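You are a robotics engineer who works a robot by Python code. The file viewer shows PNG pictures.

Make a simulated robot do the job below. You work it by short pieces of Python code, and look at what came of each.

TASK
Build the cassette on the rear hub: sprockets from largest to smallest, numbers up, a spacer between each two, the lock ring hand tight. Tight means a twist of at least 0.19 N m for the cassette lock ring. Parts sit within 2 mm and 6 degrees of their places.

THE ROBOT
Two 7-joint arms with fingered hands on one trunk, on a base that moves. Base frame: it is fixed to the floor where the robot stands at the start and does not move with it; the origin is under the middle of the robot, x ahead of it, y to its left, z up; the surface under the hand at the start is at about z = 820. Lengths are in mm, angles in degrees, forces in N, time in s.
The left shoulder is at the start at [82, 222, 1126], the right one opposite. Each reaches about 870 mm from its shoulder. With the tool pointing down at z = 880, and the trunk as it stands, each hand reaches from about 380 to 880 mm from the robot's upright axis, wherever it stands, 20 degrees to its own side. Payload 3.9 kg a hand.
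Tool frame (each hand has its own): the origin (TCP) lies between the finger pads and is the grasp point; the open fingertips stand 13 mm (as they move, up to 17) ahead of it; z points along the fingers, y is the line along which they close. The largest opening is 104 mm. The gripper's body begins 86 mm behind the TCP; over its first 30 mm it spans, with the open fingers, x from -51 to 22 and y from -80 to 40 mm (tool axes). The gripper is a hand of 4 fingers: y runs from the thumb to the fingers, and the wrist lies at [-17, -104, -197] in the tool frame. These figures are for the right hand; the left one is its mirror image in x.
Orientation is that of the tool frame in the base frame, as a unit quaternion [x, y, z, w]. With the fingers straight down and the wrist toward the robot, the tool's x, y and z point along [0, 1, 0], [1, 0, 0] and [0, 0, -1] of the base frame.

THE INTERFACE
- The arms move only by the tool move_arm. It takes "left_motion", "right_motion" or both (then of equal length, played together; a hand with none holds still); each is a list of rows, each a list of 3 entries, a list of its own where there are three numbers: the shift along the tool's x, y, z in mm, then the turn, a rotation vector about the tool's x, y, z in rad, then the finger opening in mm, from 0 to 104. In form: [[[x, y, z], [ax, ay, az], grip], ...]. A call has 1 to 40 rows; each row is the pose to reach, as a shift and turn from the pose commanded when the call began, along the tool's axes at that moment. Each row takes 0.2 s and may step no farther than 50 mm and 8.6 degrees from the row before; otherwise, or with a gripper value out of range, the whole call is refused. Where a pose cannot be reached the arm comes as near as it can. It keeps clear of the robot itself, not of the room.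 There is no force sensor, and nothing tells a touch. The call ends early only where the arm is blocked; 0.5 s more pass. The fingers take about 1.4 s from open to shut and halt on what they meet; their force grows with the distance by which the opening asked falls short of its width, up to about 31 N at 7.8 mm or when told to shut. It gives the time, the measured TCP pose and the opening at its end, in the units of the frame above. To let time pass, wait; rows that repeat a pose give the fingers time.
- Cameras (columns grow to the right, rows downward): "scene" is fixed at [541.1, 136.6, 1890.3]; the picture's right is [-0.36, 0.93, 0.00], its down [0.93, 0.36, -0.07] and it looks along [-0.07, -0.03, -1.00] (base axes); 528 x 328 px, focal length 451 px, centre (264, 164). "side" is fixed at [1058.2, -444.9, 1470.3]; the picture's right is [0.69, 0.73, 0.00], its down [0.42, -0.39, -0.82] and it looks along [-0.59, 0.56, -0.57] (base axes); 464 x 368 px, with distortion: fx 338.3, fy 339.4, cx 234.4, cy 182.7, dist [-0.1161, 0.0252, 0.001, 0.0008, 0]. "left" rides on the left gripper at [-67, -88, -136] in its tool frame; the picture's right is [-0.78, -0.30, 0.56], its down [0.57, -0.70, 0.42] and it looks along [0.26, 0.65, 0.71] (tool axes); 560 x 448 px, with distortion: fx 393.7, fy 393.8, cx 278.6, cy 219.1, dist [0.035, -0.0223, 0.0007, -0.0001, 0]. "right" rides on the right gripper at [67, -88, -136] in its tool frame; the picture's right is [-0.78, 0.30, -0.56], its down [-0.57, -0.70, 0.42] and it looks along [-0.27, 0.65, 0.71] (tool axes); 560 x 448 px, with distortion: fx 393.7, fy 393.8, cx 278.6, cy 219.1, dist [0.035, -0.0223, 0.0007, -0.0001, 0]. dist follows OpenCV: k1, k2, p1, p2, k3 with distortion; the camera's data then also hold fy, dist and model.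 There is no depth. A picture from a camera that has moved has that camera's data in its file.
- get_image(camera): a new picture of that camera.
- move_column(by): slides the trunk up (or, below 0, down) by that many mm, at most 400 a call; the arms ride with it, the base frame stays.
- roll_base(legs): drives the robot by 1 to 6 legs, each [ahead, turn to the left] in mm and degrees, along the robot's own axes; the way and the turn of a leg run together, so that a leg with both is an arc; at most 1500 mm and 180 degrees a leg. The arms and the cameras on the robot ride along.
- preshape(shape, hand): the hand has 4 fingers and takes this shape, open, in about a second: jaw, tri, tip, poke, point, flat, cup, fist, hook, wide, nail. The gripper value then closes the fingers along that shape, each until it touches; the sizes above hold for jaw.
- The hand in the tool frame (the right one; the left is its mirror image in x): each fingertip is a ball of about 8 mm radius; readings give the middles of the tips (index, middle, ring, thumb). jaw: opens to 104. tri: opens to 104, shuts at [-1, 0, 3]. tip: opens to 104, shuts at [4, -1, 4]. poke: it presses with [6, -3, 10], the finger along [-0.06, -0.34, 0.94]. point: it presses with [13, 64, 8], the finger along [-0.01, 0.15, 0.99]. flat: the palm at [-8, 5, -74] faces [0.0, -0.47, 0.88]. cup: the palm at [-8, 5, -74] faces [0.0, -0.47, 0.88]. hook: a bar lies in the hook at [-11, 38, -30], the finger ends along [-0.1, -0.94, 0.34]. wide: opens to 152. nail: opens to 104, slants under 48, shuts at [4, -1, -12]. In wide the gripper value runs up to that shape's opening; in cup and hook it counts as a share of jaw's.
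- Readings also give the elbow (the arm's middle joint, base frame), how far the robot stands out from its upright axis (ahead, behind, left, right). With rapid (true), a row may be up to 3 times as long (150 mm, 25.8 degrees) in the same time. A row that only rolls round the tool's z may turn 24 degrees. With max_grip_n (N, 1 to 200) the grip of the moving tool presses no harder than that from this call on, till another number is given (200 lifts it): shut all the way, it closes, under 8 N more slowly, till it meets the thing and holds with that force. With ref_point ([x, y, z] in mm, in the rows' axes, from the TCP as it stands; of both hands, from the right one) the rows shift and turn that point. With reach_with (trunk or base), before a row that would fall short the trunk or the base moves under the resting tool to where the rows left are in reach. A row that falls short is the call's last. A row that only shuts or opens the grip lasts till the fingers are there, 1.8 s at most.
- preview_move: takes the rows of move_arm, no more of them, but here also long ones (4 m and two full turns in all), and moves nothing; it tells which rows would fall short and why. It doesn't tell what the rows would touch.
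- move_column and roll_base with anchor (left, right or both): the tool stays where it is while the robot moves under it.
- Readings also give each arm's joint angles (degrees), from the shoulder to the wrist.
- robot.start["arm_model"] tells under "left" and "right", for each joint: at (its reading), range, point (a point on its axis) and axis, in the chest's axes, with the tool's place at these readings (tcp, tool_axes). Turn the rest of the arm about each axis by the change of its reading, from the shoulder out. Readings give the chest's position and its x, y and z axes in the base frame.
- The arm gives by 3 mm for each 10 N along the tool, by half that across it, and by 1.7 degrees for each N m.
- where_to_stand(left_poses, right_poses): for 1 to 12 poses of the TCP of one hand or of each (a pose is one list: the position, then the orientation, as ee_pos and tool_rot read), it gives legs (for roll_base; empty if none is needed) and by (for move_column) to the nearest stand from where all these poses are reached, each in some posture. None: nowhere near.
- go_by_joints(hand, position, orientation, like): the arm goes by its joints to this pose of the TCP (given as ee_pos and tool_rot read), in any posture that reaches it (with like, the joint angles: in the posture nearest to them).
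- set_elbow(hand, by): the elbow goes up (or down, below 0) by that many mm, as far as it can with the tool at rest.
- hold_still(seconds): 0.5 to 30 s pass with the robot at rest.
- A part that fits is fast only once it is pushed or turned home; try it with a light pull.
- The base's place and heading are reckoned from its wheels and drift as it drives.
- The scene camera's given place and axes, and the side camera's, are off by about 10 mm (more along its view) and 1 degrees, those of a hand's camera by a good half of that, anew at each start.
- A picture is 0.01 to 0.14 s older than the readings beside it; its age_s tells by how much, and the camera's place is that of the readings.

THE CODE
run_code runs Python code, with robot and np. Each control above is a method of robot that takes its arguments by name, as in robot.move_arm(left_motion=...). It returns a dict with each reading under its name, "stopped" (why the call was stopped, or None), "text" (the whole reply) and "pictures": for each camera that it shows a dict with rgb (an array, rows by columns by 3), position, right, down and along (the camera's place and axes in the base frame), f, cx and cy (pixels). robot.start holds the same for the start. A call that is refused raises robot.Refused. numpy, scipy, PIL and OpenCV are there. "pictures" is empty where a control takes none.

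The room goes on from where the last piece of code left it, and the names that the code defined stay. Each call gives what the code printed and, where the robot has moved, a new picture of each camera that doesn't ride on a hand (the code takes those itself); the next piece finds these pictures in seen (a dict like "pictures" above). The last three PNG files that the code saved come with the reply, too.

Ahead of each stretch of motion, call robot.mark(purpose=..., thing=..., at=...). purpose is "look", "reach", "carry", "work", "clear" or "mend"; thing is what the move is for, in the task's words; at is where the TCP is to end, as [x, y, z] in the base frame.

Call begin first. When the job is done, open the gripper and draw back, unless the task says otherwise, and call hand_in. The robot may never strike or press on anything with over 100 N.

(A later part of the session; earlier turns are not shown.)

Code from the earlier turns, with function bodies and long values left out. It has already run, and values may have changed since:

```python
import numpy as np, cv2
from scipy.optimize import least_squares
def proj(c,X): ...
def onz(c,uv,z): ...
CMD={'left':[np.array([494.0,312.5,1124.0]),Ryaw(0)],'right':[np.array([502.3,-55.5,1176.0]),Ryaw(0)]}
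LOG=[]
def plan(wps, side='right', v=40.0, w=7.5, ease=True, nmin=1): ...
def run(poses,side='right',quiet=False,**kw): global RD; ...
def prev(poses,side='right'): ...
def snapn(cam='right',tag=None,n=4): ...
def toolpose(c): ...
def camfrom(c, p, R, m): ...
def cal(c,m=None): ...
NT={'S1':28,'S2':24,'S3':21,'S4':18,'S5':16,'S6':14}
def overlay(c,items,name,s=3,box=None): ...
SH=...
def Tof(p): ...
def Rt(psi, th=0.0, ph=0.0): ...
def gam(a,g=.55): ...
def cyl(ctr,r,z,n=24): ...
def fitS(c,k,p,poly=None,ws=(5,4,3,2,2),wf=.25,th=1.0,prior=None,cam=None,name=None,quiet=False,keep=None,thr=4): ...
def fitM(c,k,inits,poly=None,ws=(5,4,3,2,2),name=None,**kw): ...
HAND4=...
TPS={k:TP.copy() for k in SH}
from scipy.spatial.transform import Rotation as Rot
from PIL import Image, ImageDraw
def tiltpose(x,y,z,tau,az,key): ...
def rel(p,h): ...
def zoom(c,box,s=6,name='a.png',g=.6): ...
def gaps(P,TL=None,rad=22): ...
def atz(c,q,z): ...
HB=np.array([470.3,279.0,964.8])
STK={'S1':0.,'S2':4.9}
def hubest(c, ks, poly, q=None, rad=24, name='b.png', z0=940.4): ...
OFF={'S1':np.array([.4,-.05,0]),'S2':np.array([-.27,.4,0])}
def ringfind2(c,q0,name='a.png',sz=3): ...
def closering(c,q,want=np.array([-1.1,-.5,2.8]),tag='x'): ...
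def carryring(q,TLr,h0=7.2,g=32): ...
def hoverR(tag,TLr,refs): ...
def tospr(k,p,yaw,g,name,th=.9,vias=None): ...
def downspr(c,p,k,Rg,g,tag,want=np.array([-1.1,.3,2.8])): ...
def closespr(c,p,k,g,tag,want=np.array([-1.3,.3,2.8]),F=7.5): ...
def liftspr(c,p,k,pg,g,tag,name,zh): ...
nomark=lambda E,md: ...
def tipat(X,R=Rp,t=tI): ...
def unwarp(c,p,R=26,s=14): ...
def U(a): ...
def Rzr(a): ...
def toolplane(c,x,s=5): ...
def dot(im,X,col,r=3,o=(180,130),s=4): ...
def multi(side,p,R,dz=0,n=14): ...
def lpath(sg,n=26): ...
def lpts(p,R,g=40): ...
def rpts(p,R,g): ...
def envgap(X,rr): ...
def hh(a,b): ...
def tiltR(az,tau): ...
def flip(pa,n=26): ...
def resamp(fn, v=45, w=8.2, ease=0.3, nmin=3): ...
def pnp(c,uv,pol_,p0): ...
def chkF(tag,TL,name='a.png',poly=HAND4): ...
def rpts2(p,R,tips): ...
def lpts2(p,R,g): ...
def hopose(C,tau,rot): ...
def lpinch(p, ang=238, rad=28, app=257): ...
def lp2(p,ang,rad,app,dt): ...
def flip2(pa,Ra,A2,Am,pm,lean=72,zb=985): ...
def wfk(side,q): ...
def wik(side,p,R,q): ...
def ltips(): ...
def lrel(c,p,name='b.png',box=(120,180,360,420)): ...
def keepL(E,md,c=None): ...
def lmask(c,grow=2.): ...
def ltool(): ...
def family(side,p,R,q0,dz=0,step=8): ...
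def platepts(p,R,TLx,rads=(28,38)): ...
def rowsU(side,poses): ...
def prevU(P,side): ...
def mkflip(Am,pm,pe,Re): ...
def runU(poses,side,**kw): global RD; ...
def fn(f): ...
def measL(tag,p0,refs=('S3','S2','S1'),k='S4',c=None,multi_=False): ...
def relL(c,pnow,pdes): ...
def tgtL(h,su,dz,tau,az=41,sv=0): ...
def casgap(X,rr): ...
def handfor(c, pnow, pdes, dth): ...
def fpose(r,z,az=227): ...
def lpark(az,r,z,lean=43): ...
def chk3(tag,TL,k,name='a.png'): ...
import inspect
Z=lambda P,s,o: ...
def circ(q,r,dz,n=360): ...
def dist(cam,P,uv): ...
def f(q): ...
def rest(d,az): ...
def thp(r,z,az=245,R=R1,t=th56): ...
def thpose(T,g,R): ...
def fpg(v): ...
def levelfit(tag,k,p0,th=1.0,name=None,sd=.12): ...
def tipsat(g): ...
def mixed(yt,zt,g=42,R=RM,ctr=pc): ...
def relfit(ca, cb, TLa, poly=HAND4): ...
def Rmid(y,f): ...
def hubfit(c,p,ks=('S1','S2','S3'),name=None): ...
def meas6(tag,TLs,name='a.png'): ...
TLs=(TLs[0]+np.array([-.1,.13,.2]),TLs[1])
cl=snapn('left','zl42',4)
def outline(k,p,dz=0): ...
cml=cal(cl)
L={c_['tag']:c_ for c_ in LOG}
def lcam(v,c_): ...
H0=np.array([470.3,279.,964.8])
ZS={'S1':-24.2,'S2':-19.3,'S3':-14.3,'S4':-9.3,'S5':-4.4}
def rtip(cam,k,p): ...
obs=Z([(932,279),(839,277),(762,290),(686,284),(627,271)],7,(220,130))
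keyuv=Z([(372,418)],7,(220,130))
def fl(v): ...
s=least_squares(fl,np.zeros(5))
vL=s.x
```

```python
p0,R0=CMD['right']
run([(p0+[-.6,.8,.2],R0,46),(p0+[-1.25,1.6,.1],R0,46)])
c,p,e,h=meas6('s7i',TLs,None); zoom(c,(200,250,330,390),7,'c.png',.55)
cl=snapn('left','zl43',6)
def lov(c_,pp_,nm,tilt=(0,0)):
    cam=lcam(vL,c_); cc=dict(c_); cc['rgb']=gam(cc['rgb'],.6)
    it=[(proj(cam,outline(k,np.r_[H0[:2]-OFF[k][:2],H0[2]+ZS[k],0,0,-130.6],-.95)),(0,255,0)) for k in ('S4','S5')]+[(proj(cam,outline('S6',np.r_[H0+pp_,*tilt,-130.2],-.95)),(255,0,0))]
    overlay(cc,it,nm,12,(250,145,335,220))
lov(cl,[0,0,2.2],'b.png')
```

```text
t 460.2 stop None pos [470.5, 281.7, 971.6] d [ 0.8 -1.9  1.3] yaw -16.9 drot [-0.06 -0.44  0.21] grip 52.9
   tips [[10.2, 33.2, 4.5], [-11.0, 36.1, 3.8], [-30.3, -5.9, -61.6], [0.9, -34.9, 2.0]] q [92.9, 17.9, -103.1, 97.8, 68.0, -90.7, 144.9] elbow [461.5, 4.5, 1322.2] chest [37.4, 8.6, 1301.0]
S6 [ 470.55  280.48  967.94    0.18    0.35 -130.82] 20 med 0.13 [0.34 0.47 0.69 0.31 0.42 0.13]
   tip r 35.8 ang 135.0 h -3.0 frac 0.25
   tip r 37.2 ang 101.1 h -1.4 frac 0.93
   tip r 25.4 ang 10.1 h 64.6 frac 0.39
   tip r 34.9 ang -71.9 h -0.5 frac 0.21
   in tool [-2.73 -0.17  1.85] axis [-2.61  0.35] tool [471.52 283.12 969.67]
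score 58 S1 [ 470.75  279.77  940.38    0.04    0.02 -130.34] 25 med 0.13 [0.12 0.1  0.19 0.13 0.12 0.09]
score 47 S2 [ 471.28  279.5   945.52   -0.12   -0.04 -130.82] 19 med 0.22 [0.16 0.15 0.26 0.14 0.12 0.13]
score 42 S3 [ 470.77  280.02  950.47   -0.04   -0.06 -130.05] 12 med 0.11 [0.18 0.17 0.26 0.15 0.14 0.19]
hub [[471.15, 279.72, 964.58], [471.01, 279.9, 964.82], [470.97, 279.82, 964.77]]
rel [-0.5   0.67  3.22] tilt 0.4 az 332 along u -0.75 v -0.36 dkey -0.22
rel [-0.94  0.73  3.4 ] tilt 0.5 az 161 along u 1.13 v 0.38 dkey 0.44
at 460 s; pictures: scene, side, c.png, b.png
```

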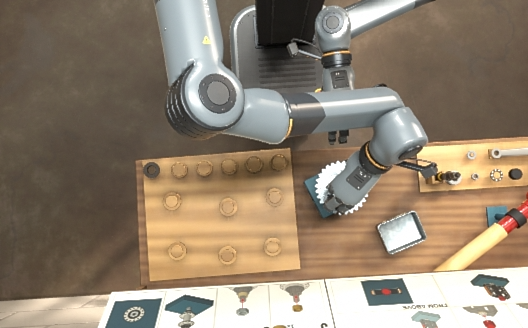

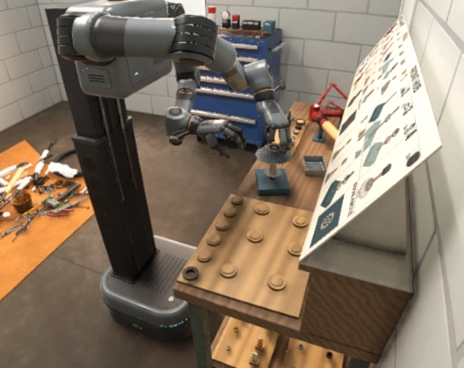

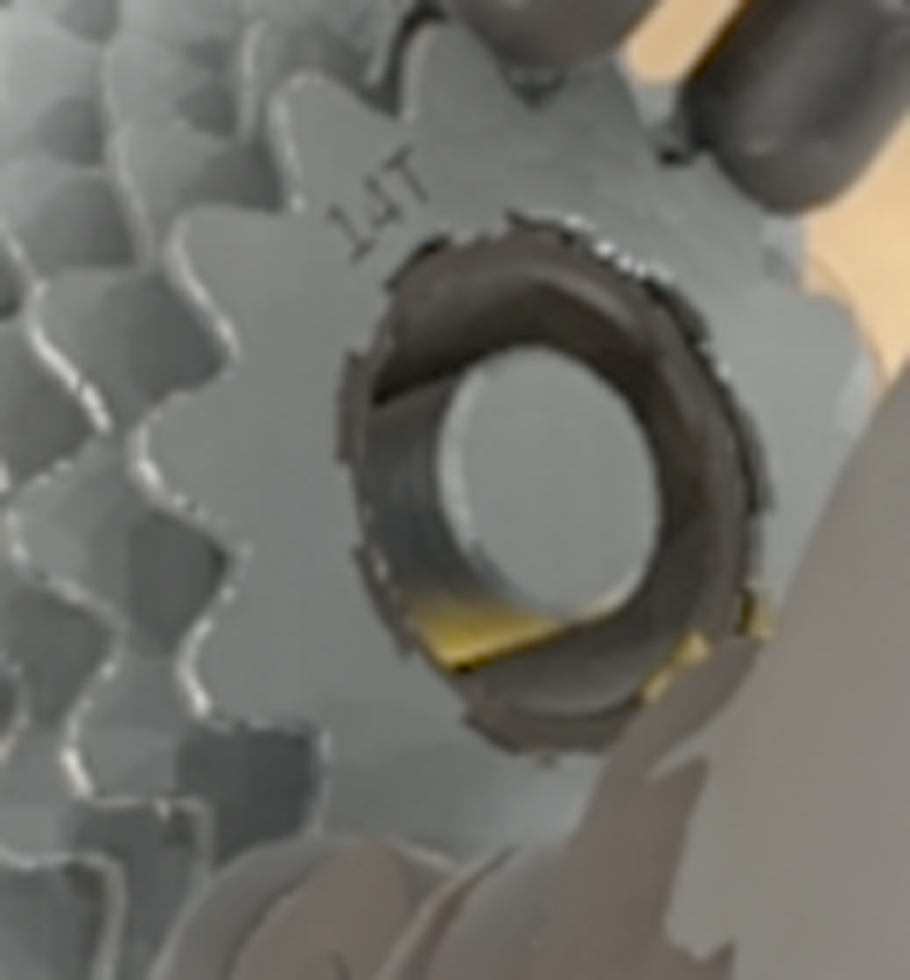

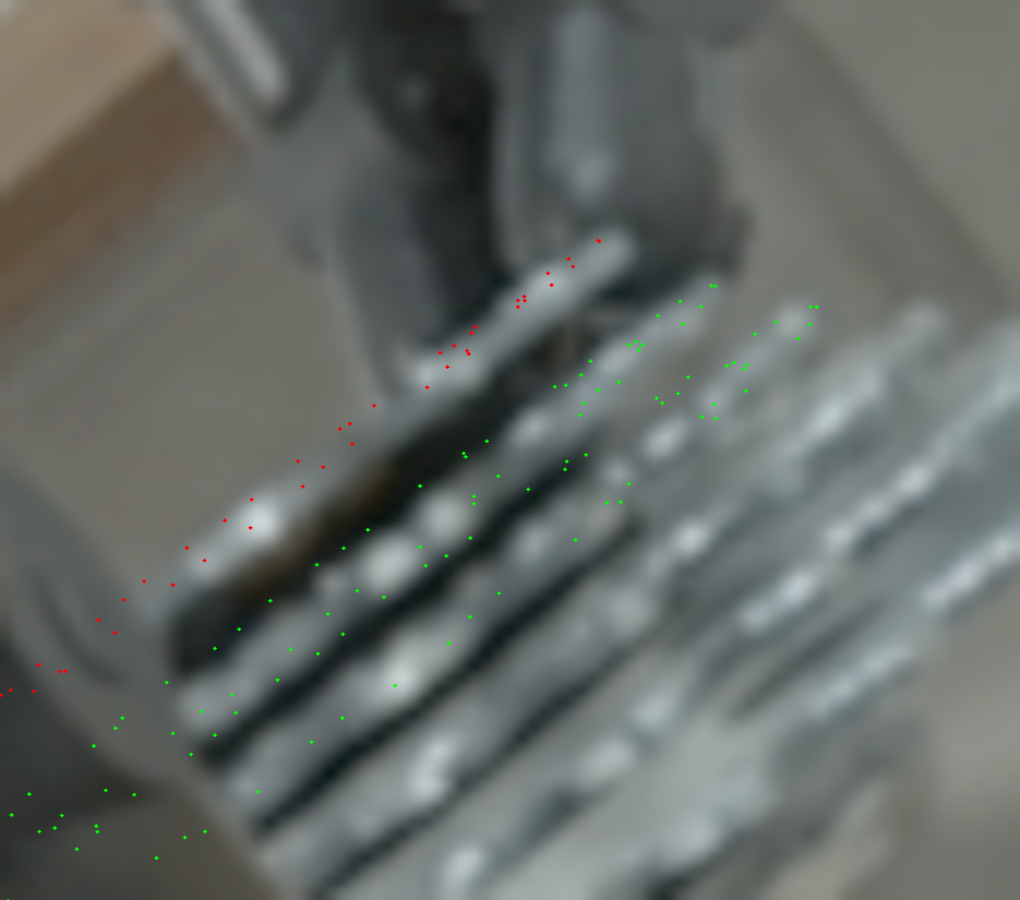

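```python
p0,R0=CMD['right']
robot.mark(purpose='clear',thing='14T sprocket',at=[471,283,971])
run([(p0,R0,62)])
c=snapn('right','s7j',6); zoom(c,(200,250,330,390),7,'c.png',.55)
p=fitS(c,'S6',np.r_[h[:2]+[-.5,.7],h[2]+2.3,0,0,-130.6],poly=HAND4,ws=(4,3,2,2),name='a.png'); h,o=hubfit(c,p); rel(p,np.r_[h,0,0,-130.6])
cl=snapn('left','zl44',6); lov(cl,[0,0,.6],'b.png')
```

```text
t 461.5 stop None pos [470.3, 282.2, 971.3] d [ 0.6 -1.4  1. ] yaw -16.8 drot [-0.06 -0.44  0.3 ] grip 60.7
   tips [[10.1, 38.0, 3.9], [-10.4, 39.1, 4.0], [-30.2, -6.1, -54.4], [0.1, -39.8, 2.4]] q [92.9, 17.9, -103.1, 97.8, 67.9, -90.7, 144.9] elbow [461.5, 4.5, 1322.2] chest [37.5, 8.9, 1301.0]
S6 [ 470.26  281.21  967.01   -1.79   -0.7  -130.93] 22 med 0.20 [0.19 0.28 0.36 0.24 0.36 0.11]
score 56 S1 [ 470.8   279.19  940.04    0.12   -0.03 -130.44] 26 med 0.12 [0.12 0.1  0.17 0.13 0.11 0.09]
score 45 S2 [ 471.12  278.91  945.36    0.01   -0.06 -131.2 ] 20 med 0.23 [0.16 0.15 0.24 0.13 0.13 0.16]
score 37 S3 [ 471.05  279.53  950.24   -0.05   -0.09 -129.82] 16 med 0.16 [0.18 0.18 0.28 0.14 0.13 0.16]
hub [[471.2, 279.14, 964.24], [470.85, 279.31, 964.66], [471.25, 279.33, 964.54]]
rel [-0.84  1.95  2.53] tilt 1.9 az 111 along u 2.12 v -0.07 dkey -0.33
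at 462 s; pictures: scene, side, c.png, a.png, b.png
```

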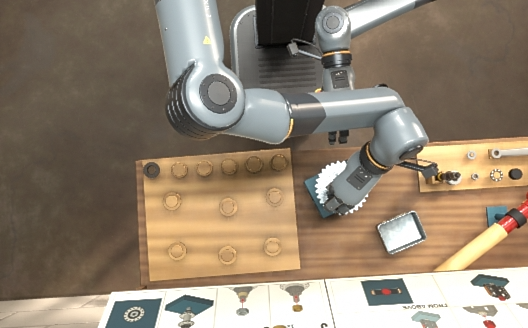

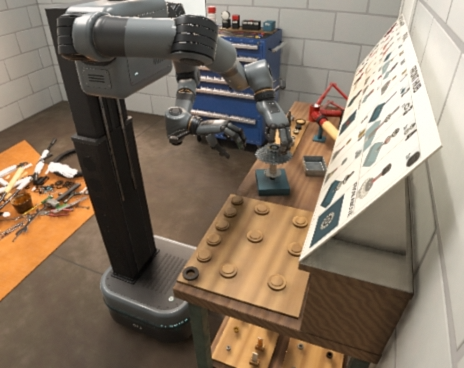

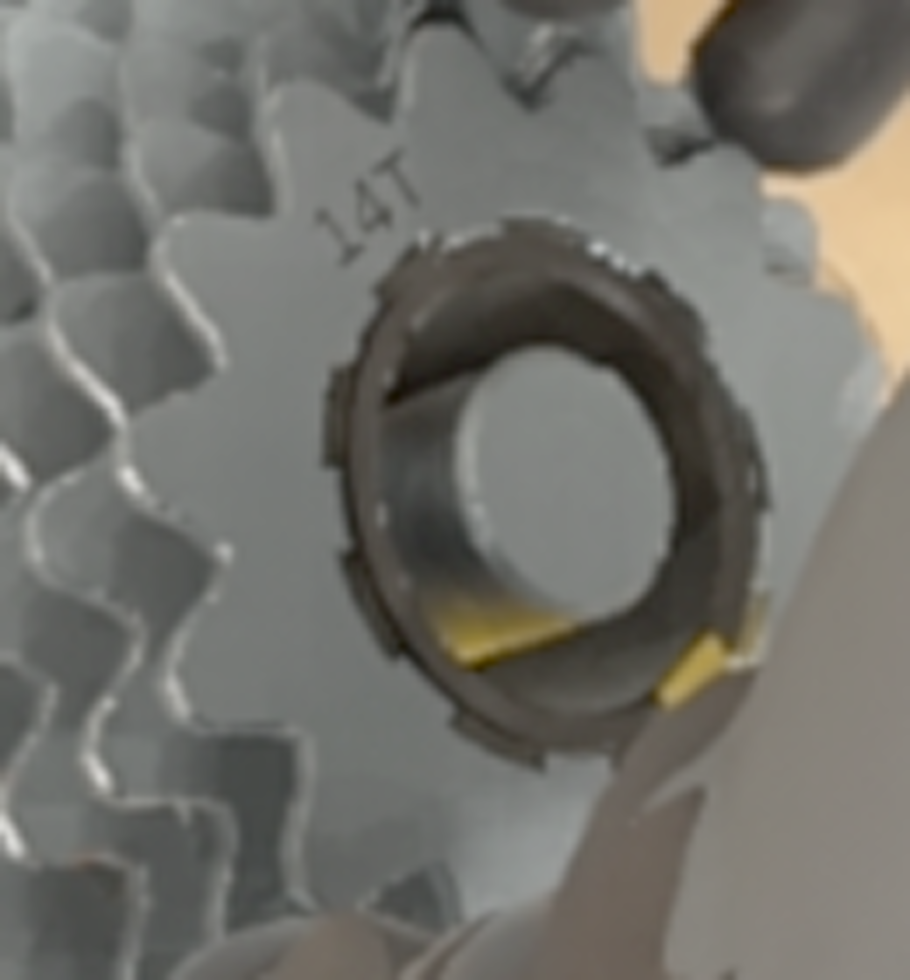

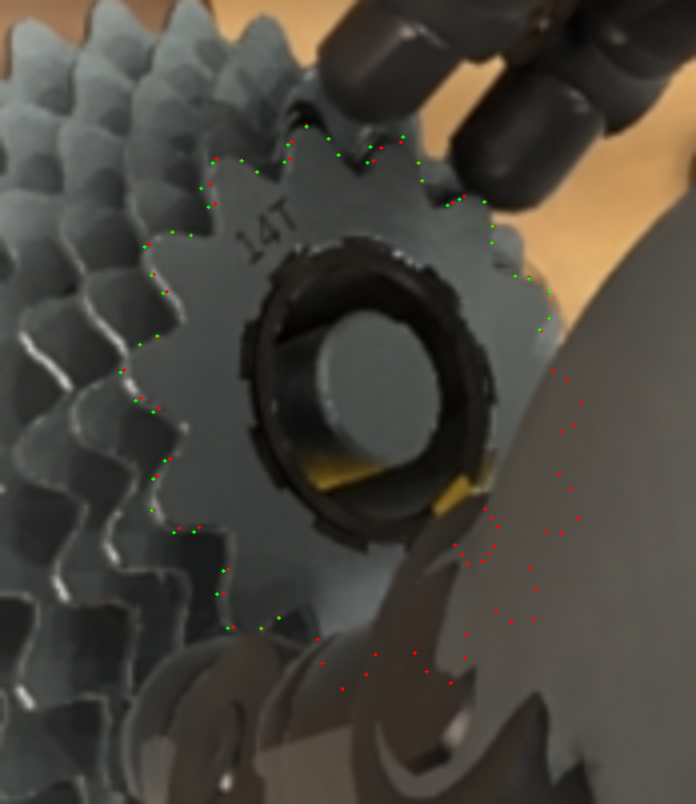

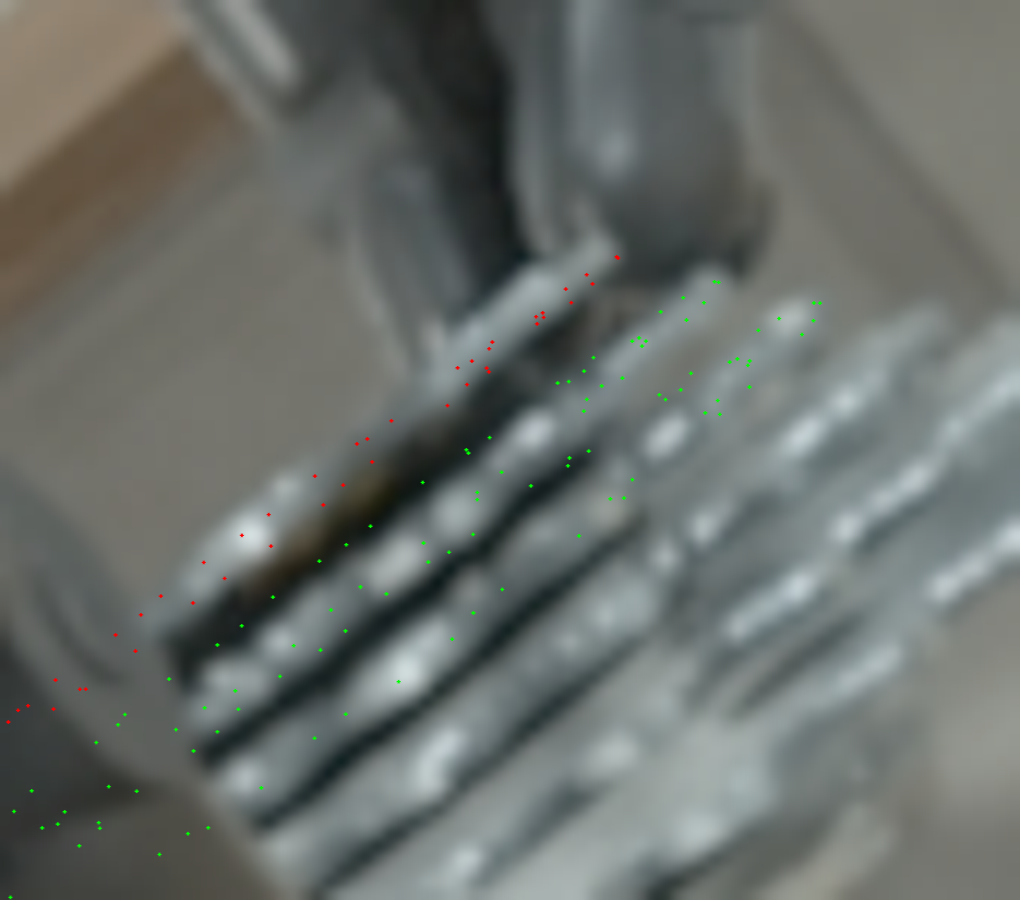

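```python
zoom(c,(240,275,320,365),12,'a.png',.5)
```

```text
at 462 s; pictures: a.png
```

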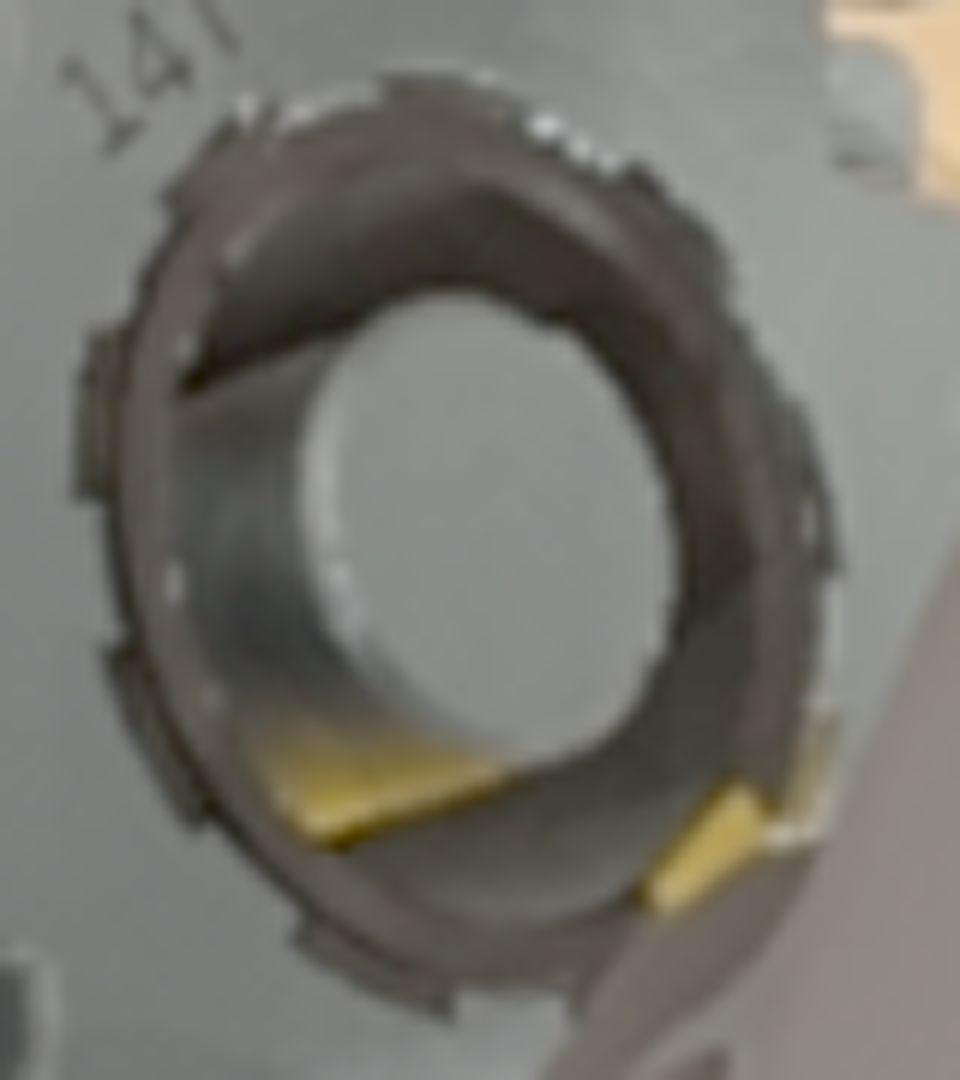

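```python
cm=cal(c); o_=(240,275)
gv=Z([(88,345),(76,420),(76,490),(108,660),(140,745),(190,825),(297,942),(370,990),(448,1020),(165,205),(225,130),(395,73),(465,76),(650,170),(720,255),(800,405),(835,520)],12,o_)
ri=Z([(172,420),(172,520),(185,620),(240,745),(320,845),(420,905),(520,925),(620,900),(750,700),(752,560),(700,370),(600,245),(500,185),(400,170),(300,205),(225,280)],12,o_)
ro=Z([(122,400),(122,500),(140,610),(200,760),(270,860),(350,925),(440,970)],12,o_)
s=least_squares(lambda v:np.r_[dist(cm,cyl(v,v[2],h[2],360),ri),dist(cm,cyl(v,v[3],h[2],360),ro)],[*h[:2],13.8,15.7]); hr=s.x; print('rim',hr.round(2),np.sqrt(np.mean(s.fun**2)).round(2),h.round(2))
for az in (90,115,140):
    s=least_squares(lambda v:dist(cm,circ(tiltpose(v[0],v[1],h[2]+1.2,2.0,az,0),v[2],0),gv),[*h[:2],17.3]); d=s.x[:2]-hr[:2]; print(az,'groove',s.x.round(2),np.sqrt(np.mean(s.fun**2)).round(2),'offset',d.round(2),np.hypot(*d).round(2),np.degrees(np.arctan2(d[1],d[0])).round())
tp,tR=toolpose(c); print([(tp+tR@np.array(x)-np.r_[hr[:2],h[2]]).round(1) for x in c['rd']['right_fingertips']])
```

```text
rim [471.04 279.33  13.73  15.62] 0.21 [471.1  279.26 964.48]
90 groove [470.81 280.    17.26] 0.3 offset [-0.23  0.67] 0.71 109.0
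115 groove [470.83 280.07  17.19] 0.28 offset [-0.21  0.74] 0.77 106.0
140 groove [470.85 280.13  17.16] 0.28 offset [-0.19  0.79] 0.82 104.0
[array([39.5,  2.9,  0.5]), array([ 34.6, -17. ,   1.3]), array([-13.6, -20.5,  60.6]), array([-37.9,  15.8,   2.5])]
at 462 s; pictures: none, as the robot has not moved
```

```python
p0,R0=CMD['right']; th0=tp+tR@np.array(c['rd']['right_fingertips'][3])-np.r_[hr[:2],h[2]]
def tho(r,az,dz=.5): return p0+np.r_[(U(az)*r)[:2]-th0[:2],dz]
P=plan([(tho(43,140,1.5),R0,62),(tho(43,118,1.5),R0,62),(tho(40,107),R0,62)],v=9)+[(tho(r_,106),R0,62) for r_ in (38,36.4,35.0)]
robot.mark(purpose='work',thing='14T sprocket',at=[float(x) for x in P[-1][0].round()])
print(prev(P)[:40]); run(P)
c=snapn('right','s7k',6); zoom(c,(200,230,380,420),5,'c.png',.55)
cl=snapn('left','zl45',6); lov(cl,[0,0,.6],'b.png')
```

```text
every row is in reach
right fingertips a
t 463.6 stop None pos [498.7, 301.5, 970.1] d [ 0.7  0.  -0.7] yaw -17.4 drot [ 0.23 -0.08 -0.28] grip 60.6
   tips [[10.1, 38.0, 3.9], [-10.4, 39.1, 4.0], [-29.9, -6.3, -53.9], [0.1, -39.8, 2.4]] q [93.7, 16.3, -103.5, 90.5, 69.4, -87.9, 140.2] elbow [455.8, 11.1, 1318.5] chest [37.2, 8.3, 1297.2]
at 464 s; pictures: scene, side, c.png, b.png
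```

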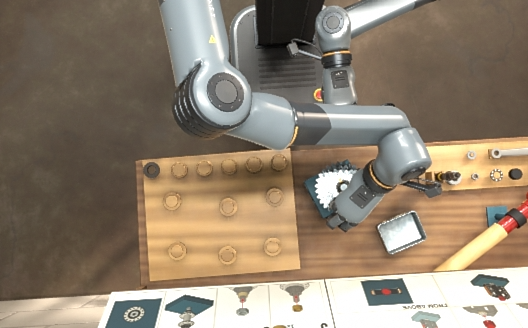

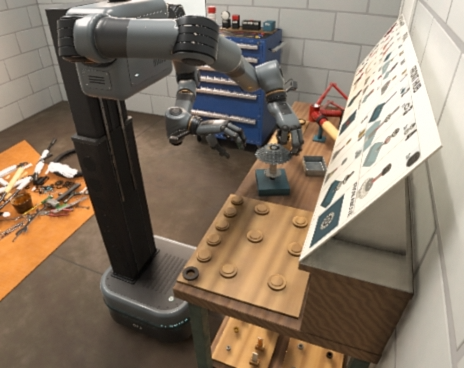

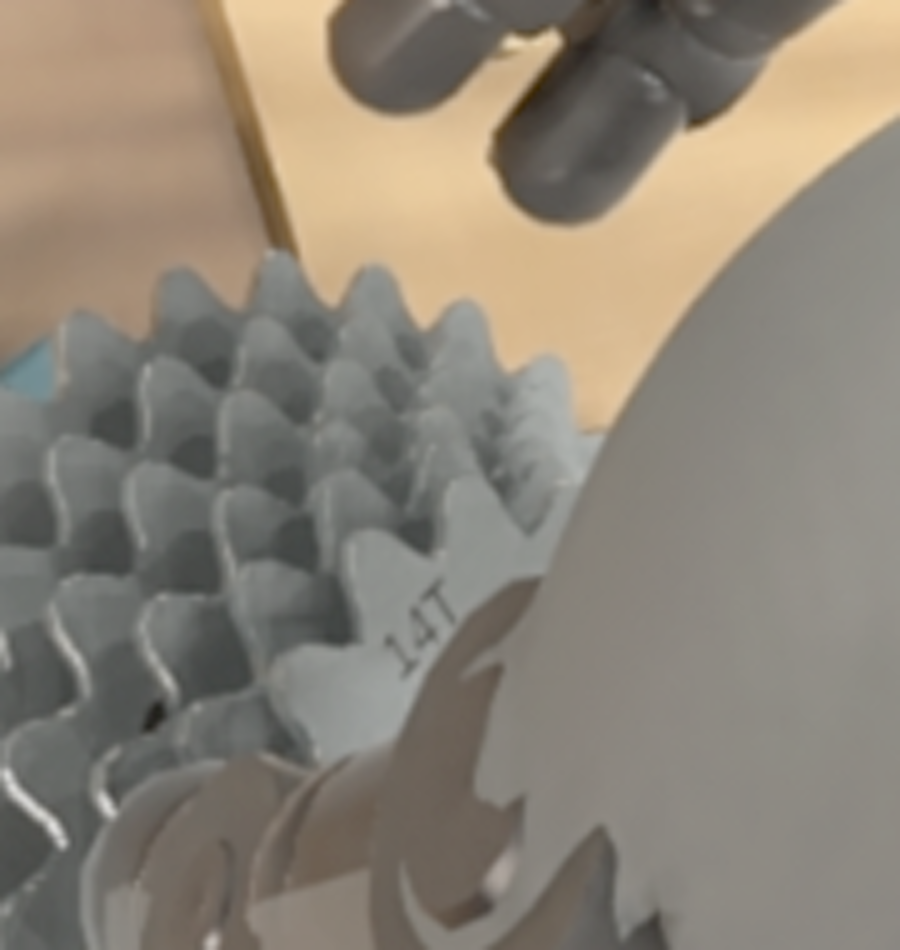

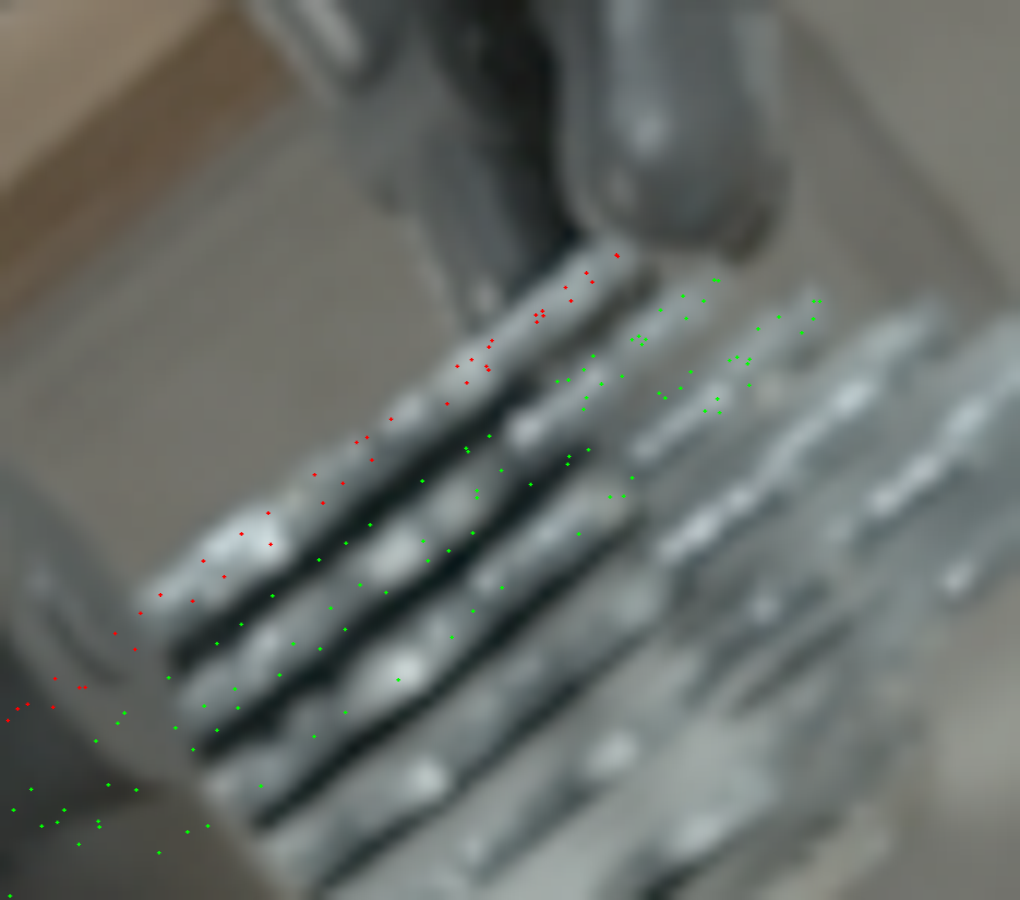

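```python
sc=seen['scene']; sd=seen['side']
A=[robot.get_image(camera='scene')['pictures']['scene']['rgb'].astype(np.float32) for i in range(4)]; scm=dict(sc); scm['rgb']=np.mean(A,0).astype(np.uint8)
A=[robot.get_image(camera='side')['pictures']['side']['rgb'].astype(np.float32) for i in range(4)]; sdm=dict(sd); sdm['rgb']=np.mean(A,0).astype(np.uint8)
zoom(scm,(130,150,190,200),14,'a.png',.7); zoom(sdm,(170,255,220,295),18,'b.png',.6)
for c_ in LOG:
    if c_['cam']=='right':
        cm_=cal(c_); d=np.array([594,-153,840.])-cm_['position']
        if d@cm_['along']>.7*np.linalg.norm(d):
            uv=proj(cm_,np.array([594,-153,840.]))[0]
            if 0<uv[0]<560 and 0<uv[1]<448: print(c_['tag'],uv.round(),np.linalg.norm(d).round(),end='; ')
```

```text
c33 [426. 284.] 570.0; c33 [426. 284.] 570.0; None [426. 284.] 570.0; c34 [441. 227.] 618.0; c34 [442. 227.] 619.0; c139 [427. 250.] 628.0; c140 [430. 249.] 626.0; c141 [435. 240.] 623.0; c142 [447. 240.] 619.0; r5a [349. 404.] 224.0; r5b [378. 400.] 212.0; r5c [351. 407.] 228.0; r5d [381. 399.] 211.0; r5e [353. 405.] 226.0; r5f [353. 405.] 226.0; s7e [481. 335.] 624.0; s7f [481. 331.] 620.0; s7g [484. 330.] 619.0; s7h [484. 330.] 619.0; s7i [485. 330.] 621.0; s7j [485. 330.] 621.0; s7k [499. 352.] 629.0;
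at 464 s; pictures: a.png, b.png
```

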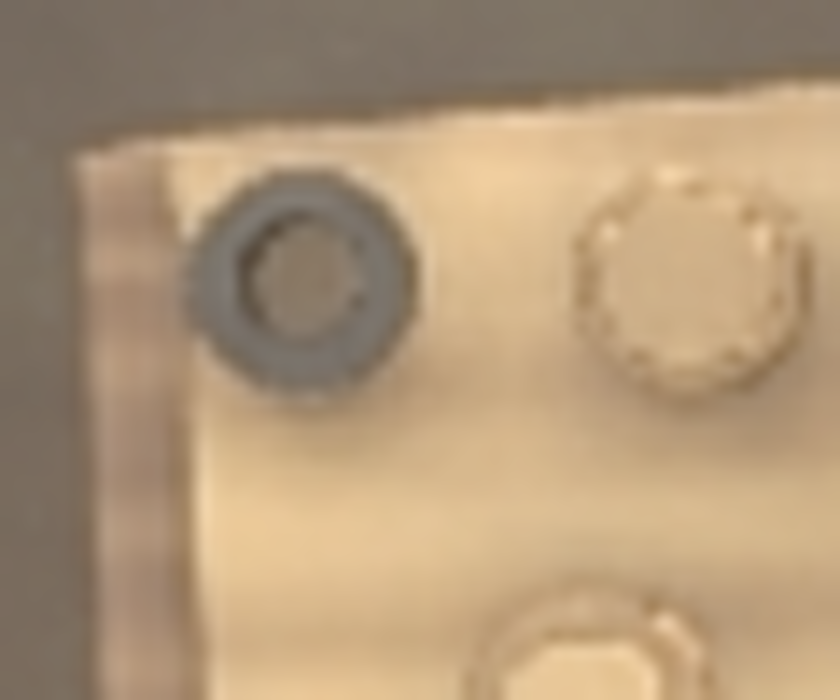

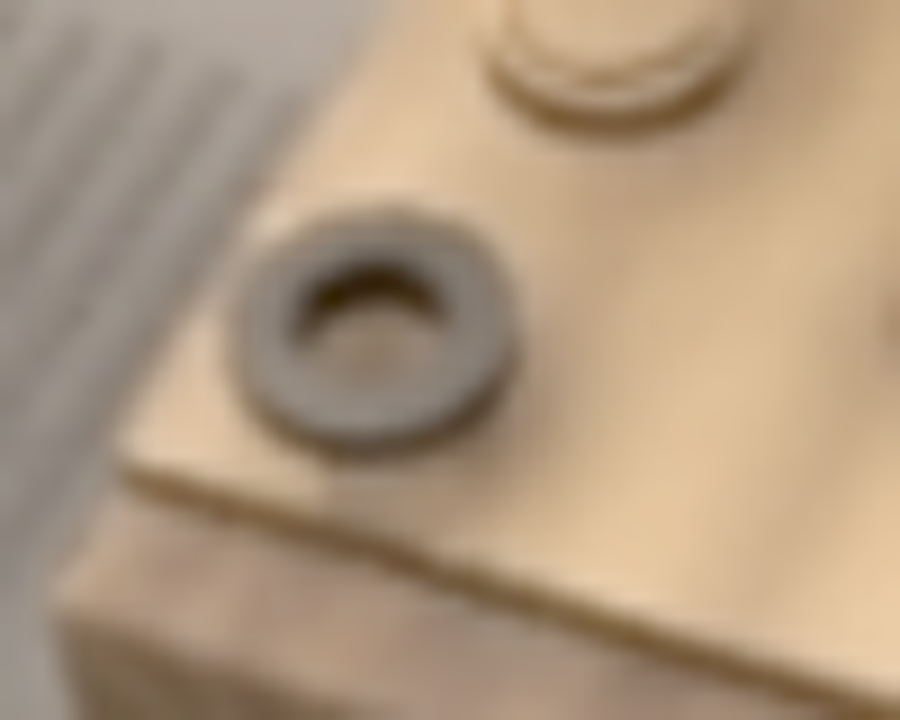

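```python
zoom(scm,(100,270,330,328),5,'a.png',1.2); zoom(sdm,(295,60,445,280),5,'b.png',1.3)
Image.fromarray(L['r5a']['rgb']).save('c.png')
```

```text
at 464 s; pictures: a.png, b.png, c.png
```

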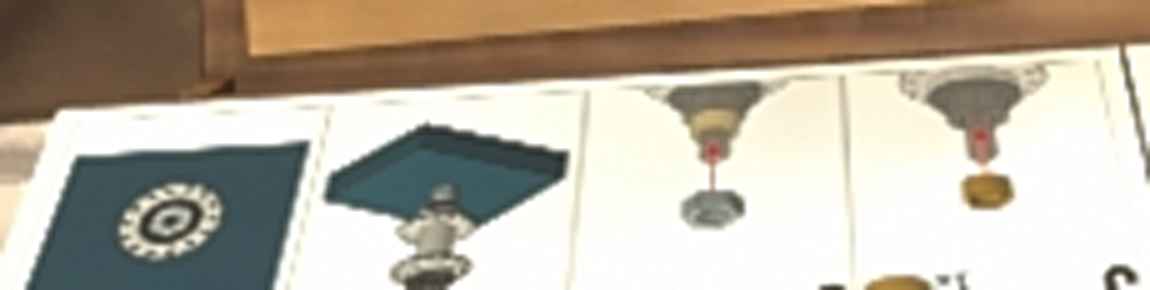

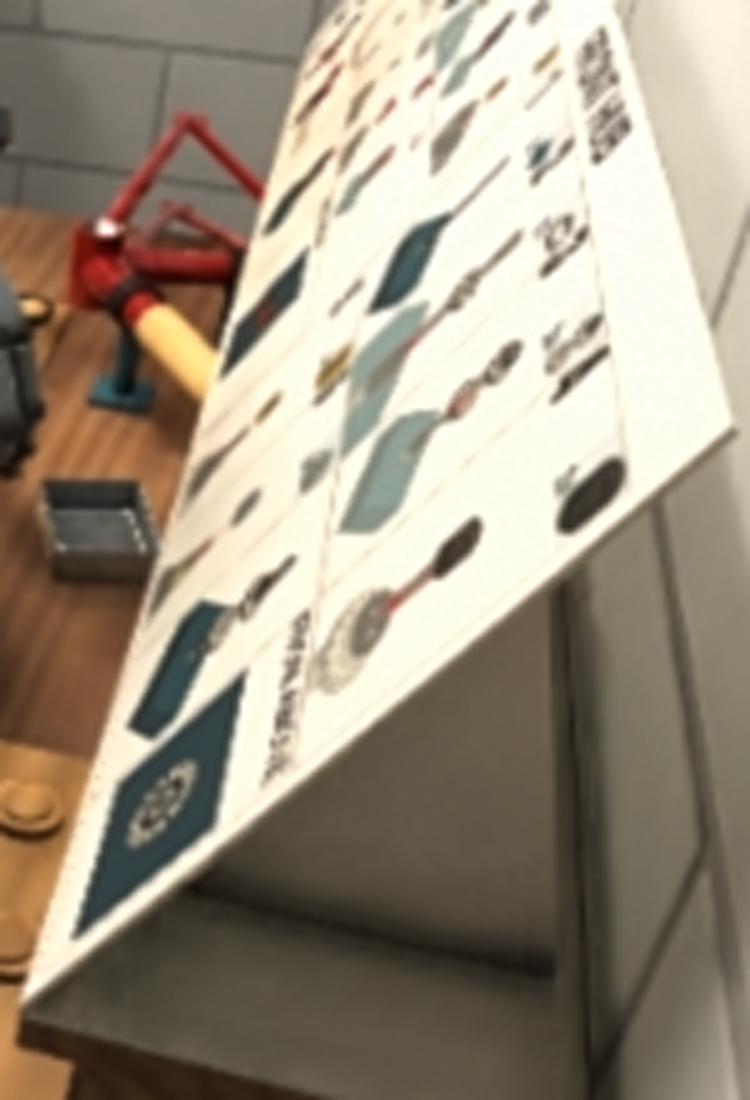

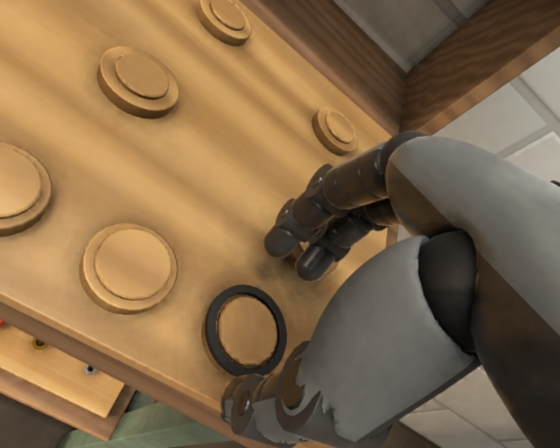

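```python
p0,R0=CMD['right']
robot.mark(purpose='clear',thing='14T sprocket',at=[478,268,992])
P=plan([(p0+U(106)*4+[0,0,3],R0,62),(p0+U(106)*2+[0,0,17],Rt(-14,.5),62),(np.array([478,268,992.]),Rt(2,.5),62)],v=14,w=7)
run(P)
c=snapn('right','s7l',6); zoom(c,(120,230,330,440),5,'c.png',.55)
cl=snapn('left','zl46',6); lov(cl,[0,0,.6],'b.png')
```

```text
t 465.0 stop None pos [479.5, 267.1, 990.7] d [ 1.5 -0.9 -1.3] yaw 2.1 drot [0.15 0.18 0.11] grip 60.6
   tips [[10.1, 38.0, 3.9], [-10.4, 39.1, 4.0], [-29.9, -6.3, -53.9], [0.1, -39.8, 2.4]] q [96.8, 29.3, -107.6, 112.1, 56.2, -80.4, 136.3] elbow [484.9, -44.6, 1356.1] chest [37.3, 9.1, 1298.5]
at 465 s; pictures: scene, side, c.png, b.png
```

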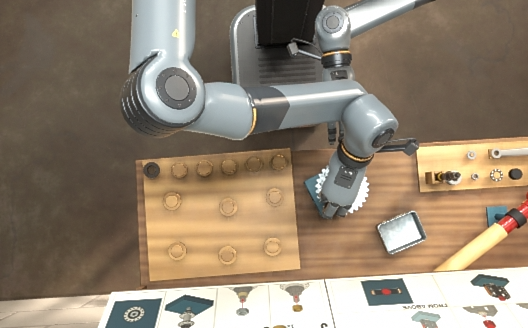

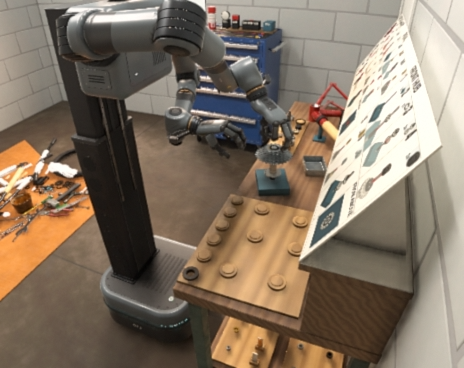

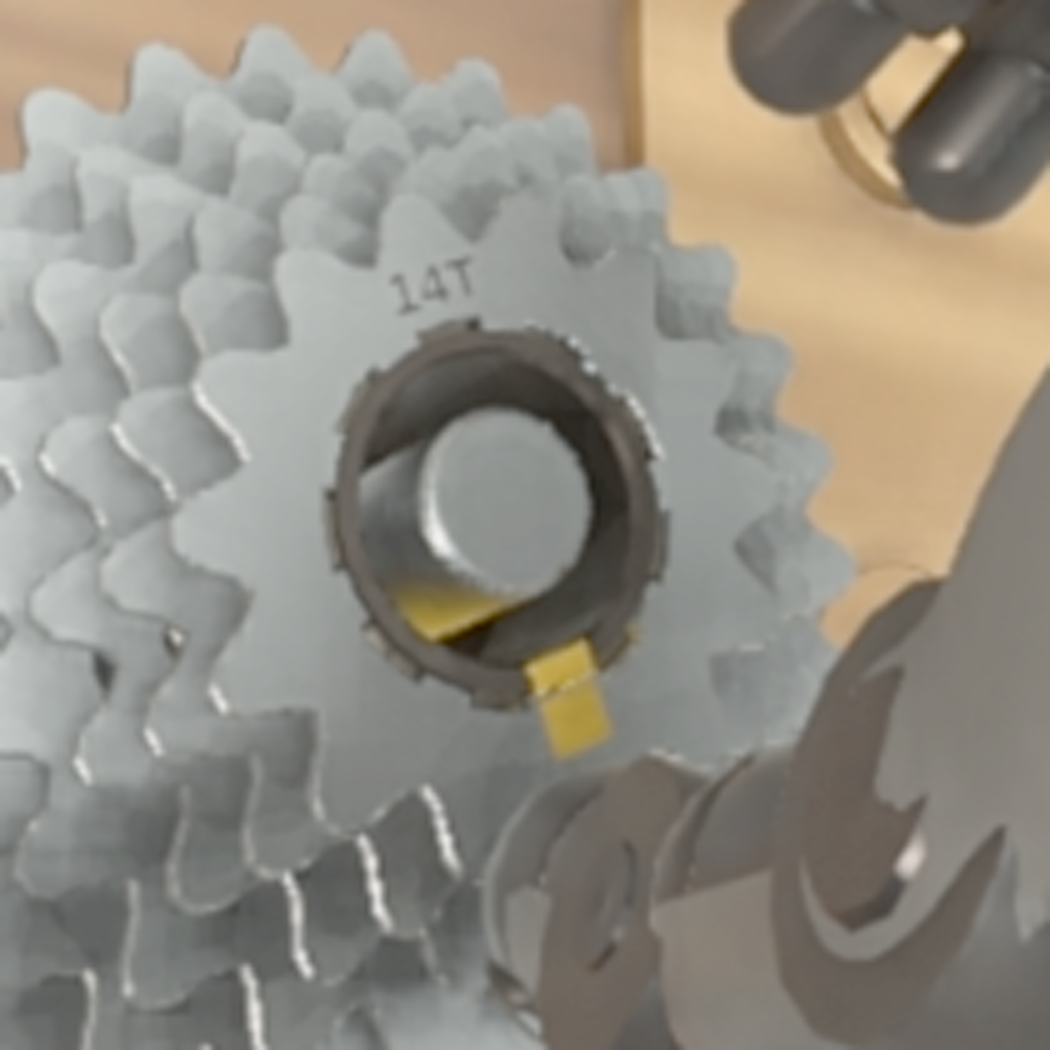

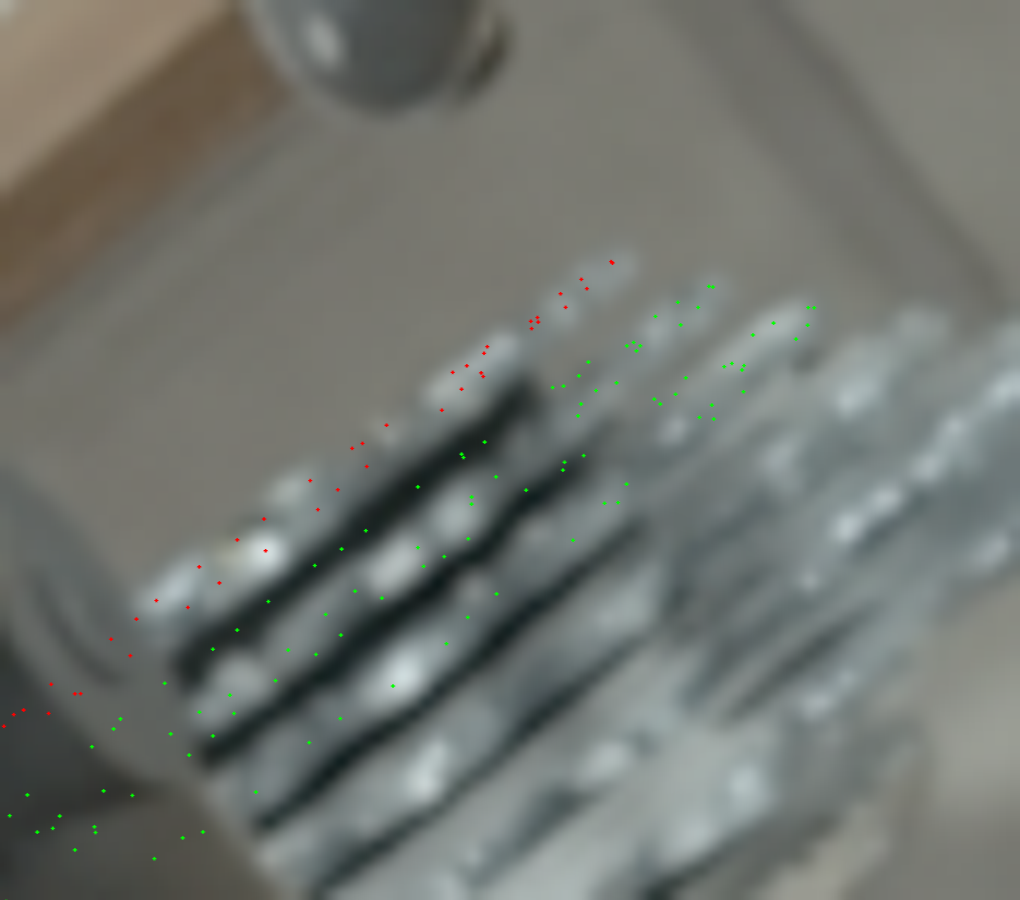

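```python
polyS=np.array([[560,180],[430,120],[350,120],[290,160],[260,225],[262,255],[295,258],[300,276],[330,280],[312,340],[285,345],[276,380],[240,378],[214,400],[212,448],[560,448]],float)
p=fitM(c,'S6',[[HB[0]+dx,HB[1]+dy,966+dz,0,0,-130.6] for dx,dy,dz in ((0,0,0),(1,0,0),(-1,0,0),(0,1,0),(0,-1,0),(0,1,1))],poly=polyS,name='a.png'); 
STK.pop('S6',None); h,o=hubest(c,['S1','S2','S3'],polyS,p,rad=30.5,name=None); rel(p,np.r_[h,0,0,-130.6])
st5=onz(cal(L['r5a']),np.array([[245.,330.]]),840.5)[0]; print(st5)
a=onz(sc,np.array([[151.1,169.7],[178.8,169.5]]),840.); print(a); LK=st5+a[0]-a[1]; print(LK)
```

```text
score 51 S6 [ 470.94  279.03  965.94    0.18   -0.28 -131.68] 37 med 0.12 [0.15 0.11 0.29 0.24 0.22 0.09]
score 84 S1 [ 470.98  279.16  940.64    0.24   -0.01 -130.28] 56 med 0.09 [0.09 0.05 0.18 0.08 0.12 0.03]
score 47 S2 [ 471.75  278.68  945.97   -0.28   -0.06 -130.57] 33 med 0.20 [0.14 0.06 0.25 0.14 0.13 0.07]
score 54 S3 [ 471.36  279.07  950.09    0.04   -0.27 -130.07] 24 med 0.16 [0.14 0.09 0.24 0.12 0.13 0.07]
hub [[471.38, 279.11, 964.84], [471.48, 279.08, 965.27], [471.56, 278.87, 964.39]]
rel [-0.54  0.01  1.1 ] tilt 0.3 az 213 along u 0.45 v 0.30 dkey -1.08
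[568.47840285 -89.81325894 840.5       ]
[[ 579.52245201 -131.33878845  840.        ]
 [ 555.59756171  -71.25904412  840.        ]]
[ 592.40329315 -149.89300327  840.5       ]
at 465 s; pictures: a.png
```

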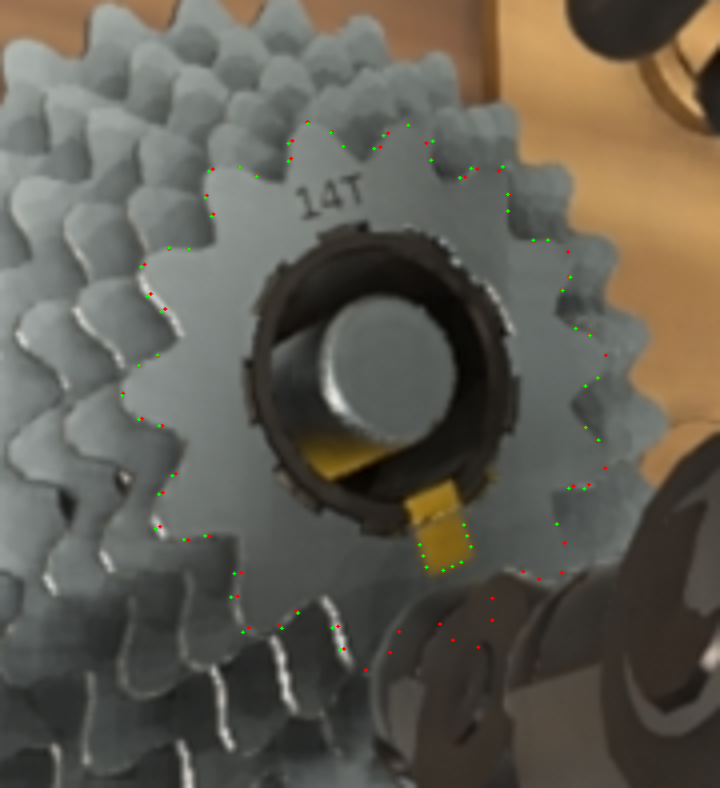

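```python
RL=Rt(35,.3); hv=np.array([592,-151,866.])
P=plan([(np.array([505,185,990.]),Rt(10,.5),62),(np.array([570,-60,925.]),Rt(28,.4),60),(hv,RL,60)],v=42,w=7)
gaps(P); print(prev(P)[:60]); print(np.array([envgap(*rpts2(p_,R_,tipsat(60)[[0,1,1,2]])) for p_,R_,g_ in P]).min(0).round())
robot.mark(purpose='reach',thing='lock ring',at=[592,-150,841])
run(P)
c=snapn('right','k1',6); Image.fromarray(c['rgb']).save('a.png'); m=proj(cal(c),np.array([592,-150,838.]))[0].astype(int); zoom(c,(m[0]-60,m[1]-60,m[0]+60,m[1]+60),8,'b.png',.55); print(m)
```

```text
rows 14 min gaps hand/body/wrist/cam/poster/part [ 28. 113. 108. 152. 123.  99.] from row 3 [ 47. 117. 123. 152. 128.  99.]
every row is in reach
right fingertips at the last pose, as 
[ 29.  20.  13. 208.]
t 468.4 stop None pos [593.4, -151.1, 865.7] d [ 1.4 -0.1 -0.3] yaw 35.0 drot [-0.07  0.19 -0.03] grip 59.7
   tips [[10.1, 38.0, 3.9], [-11.7, 38.2, 3.3], [-29.9, -6.3, -53.9], [0.2, -38.1, 2.8]] q [46.4, 97.4, -104.1, 106.7, -44.3, -10.1, 137.5] elbow [381.7, -387.8, 1334.3] chest [37.4, 8.1, 1299.9]
[242 326]
at 468 s; pictures: scene, side, a.png, b.png
```

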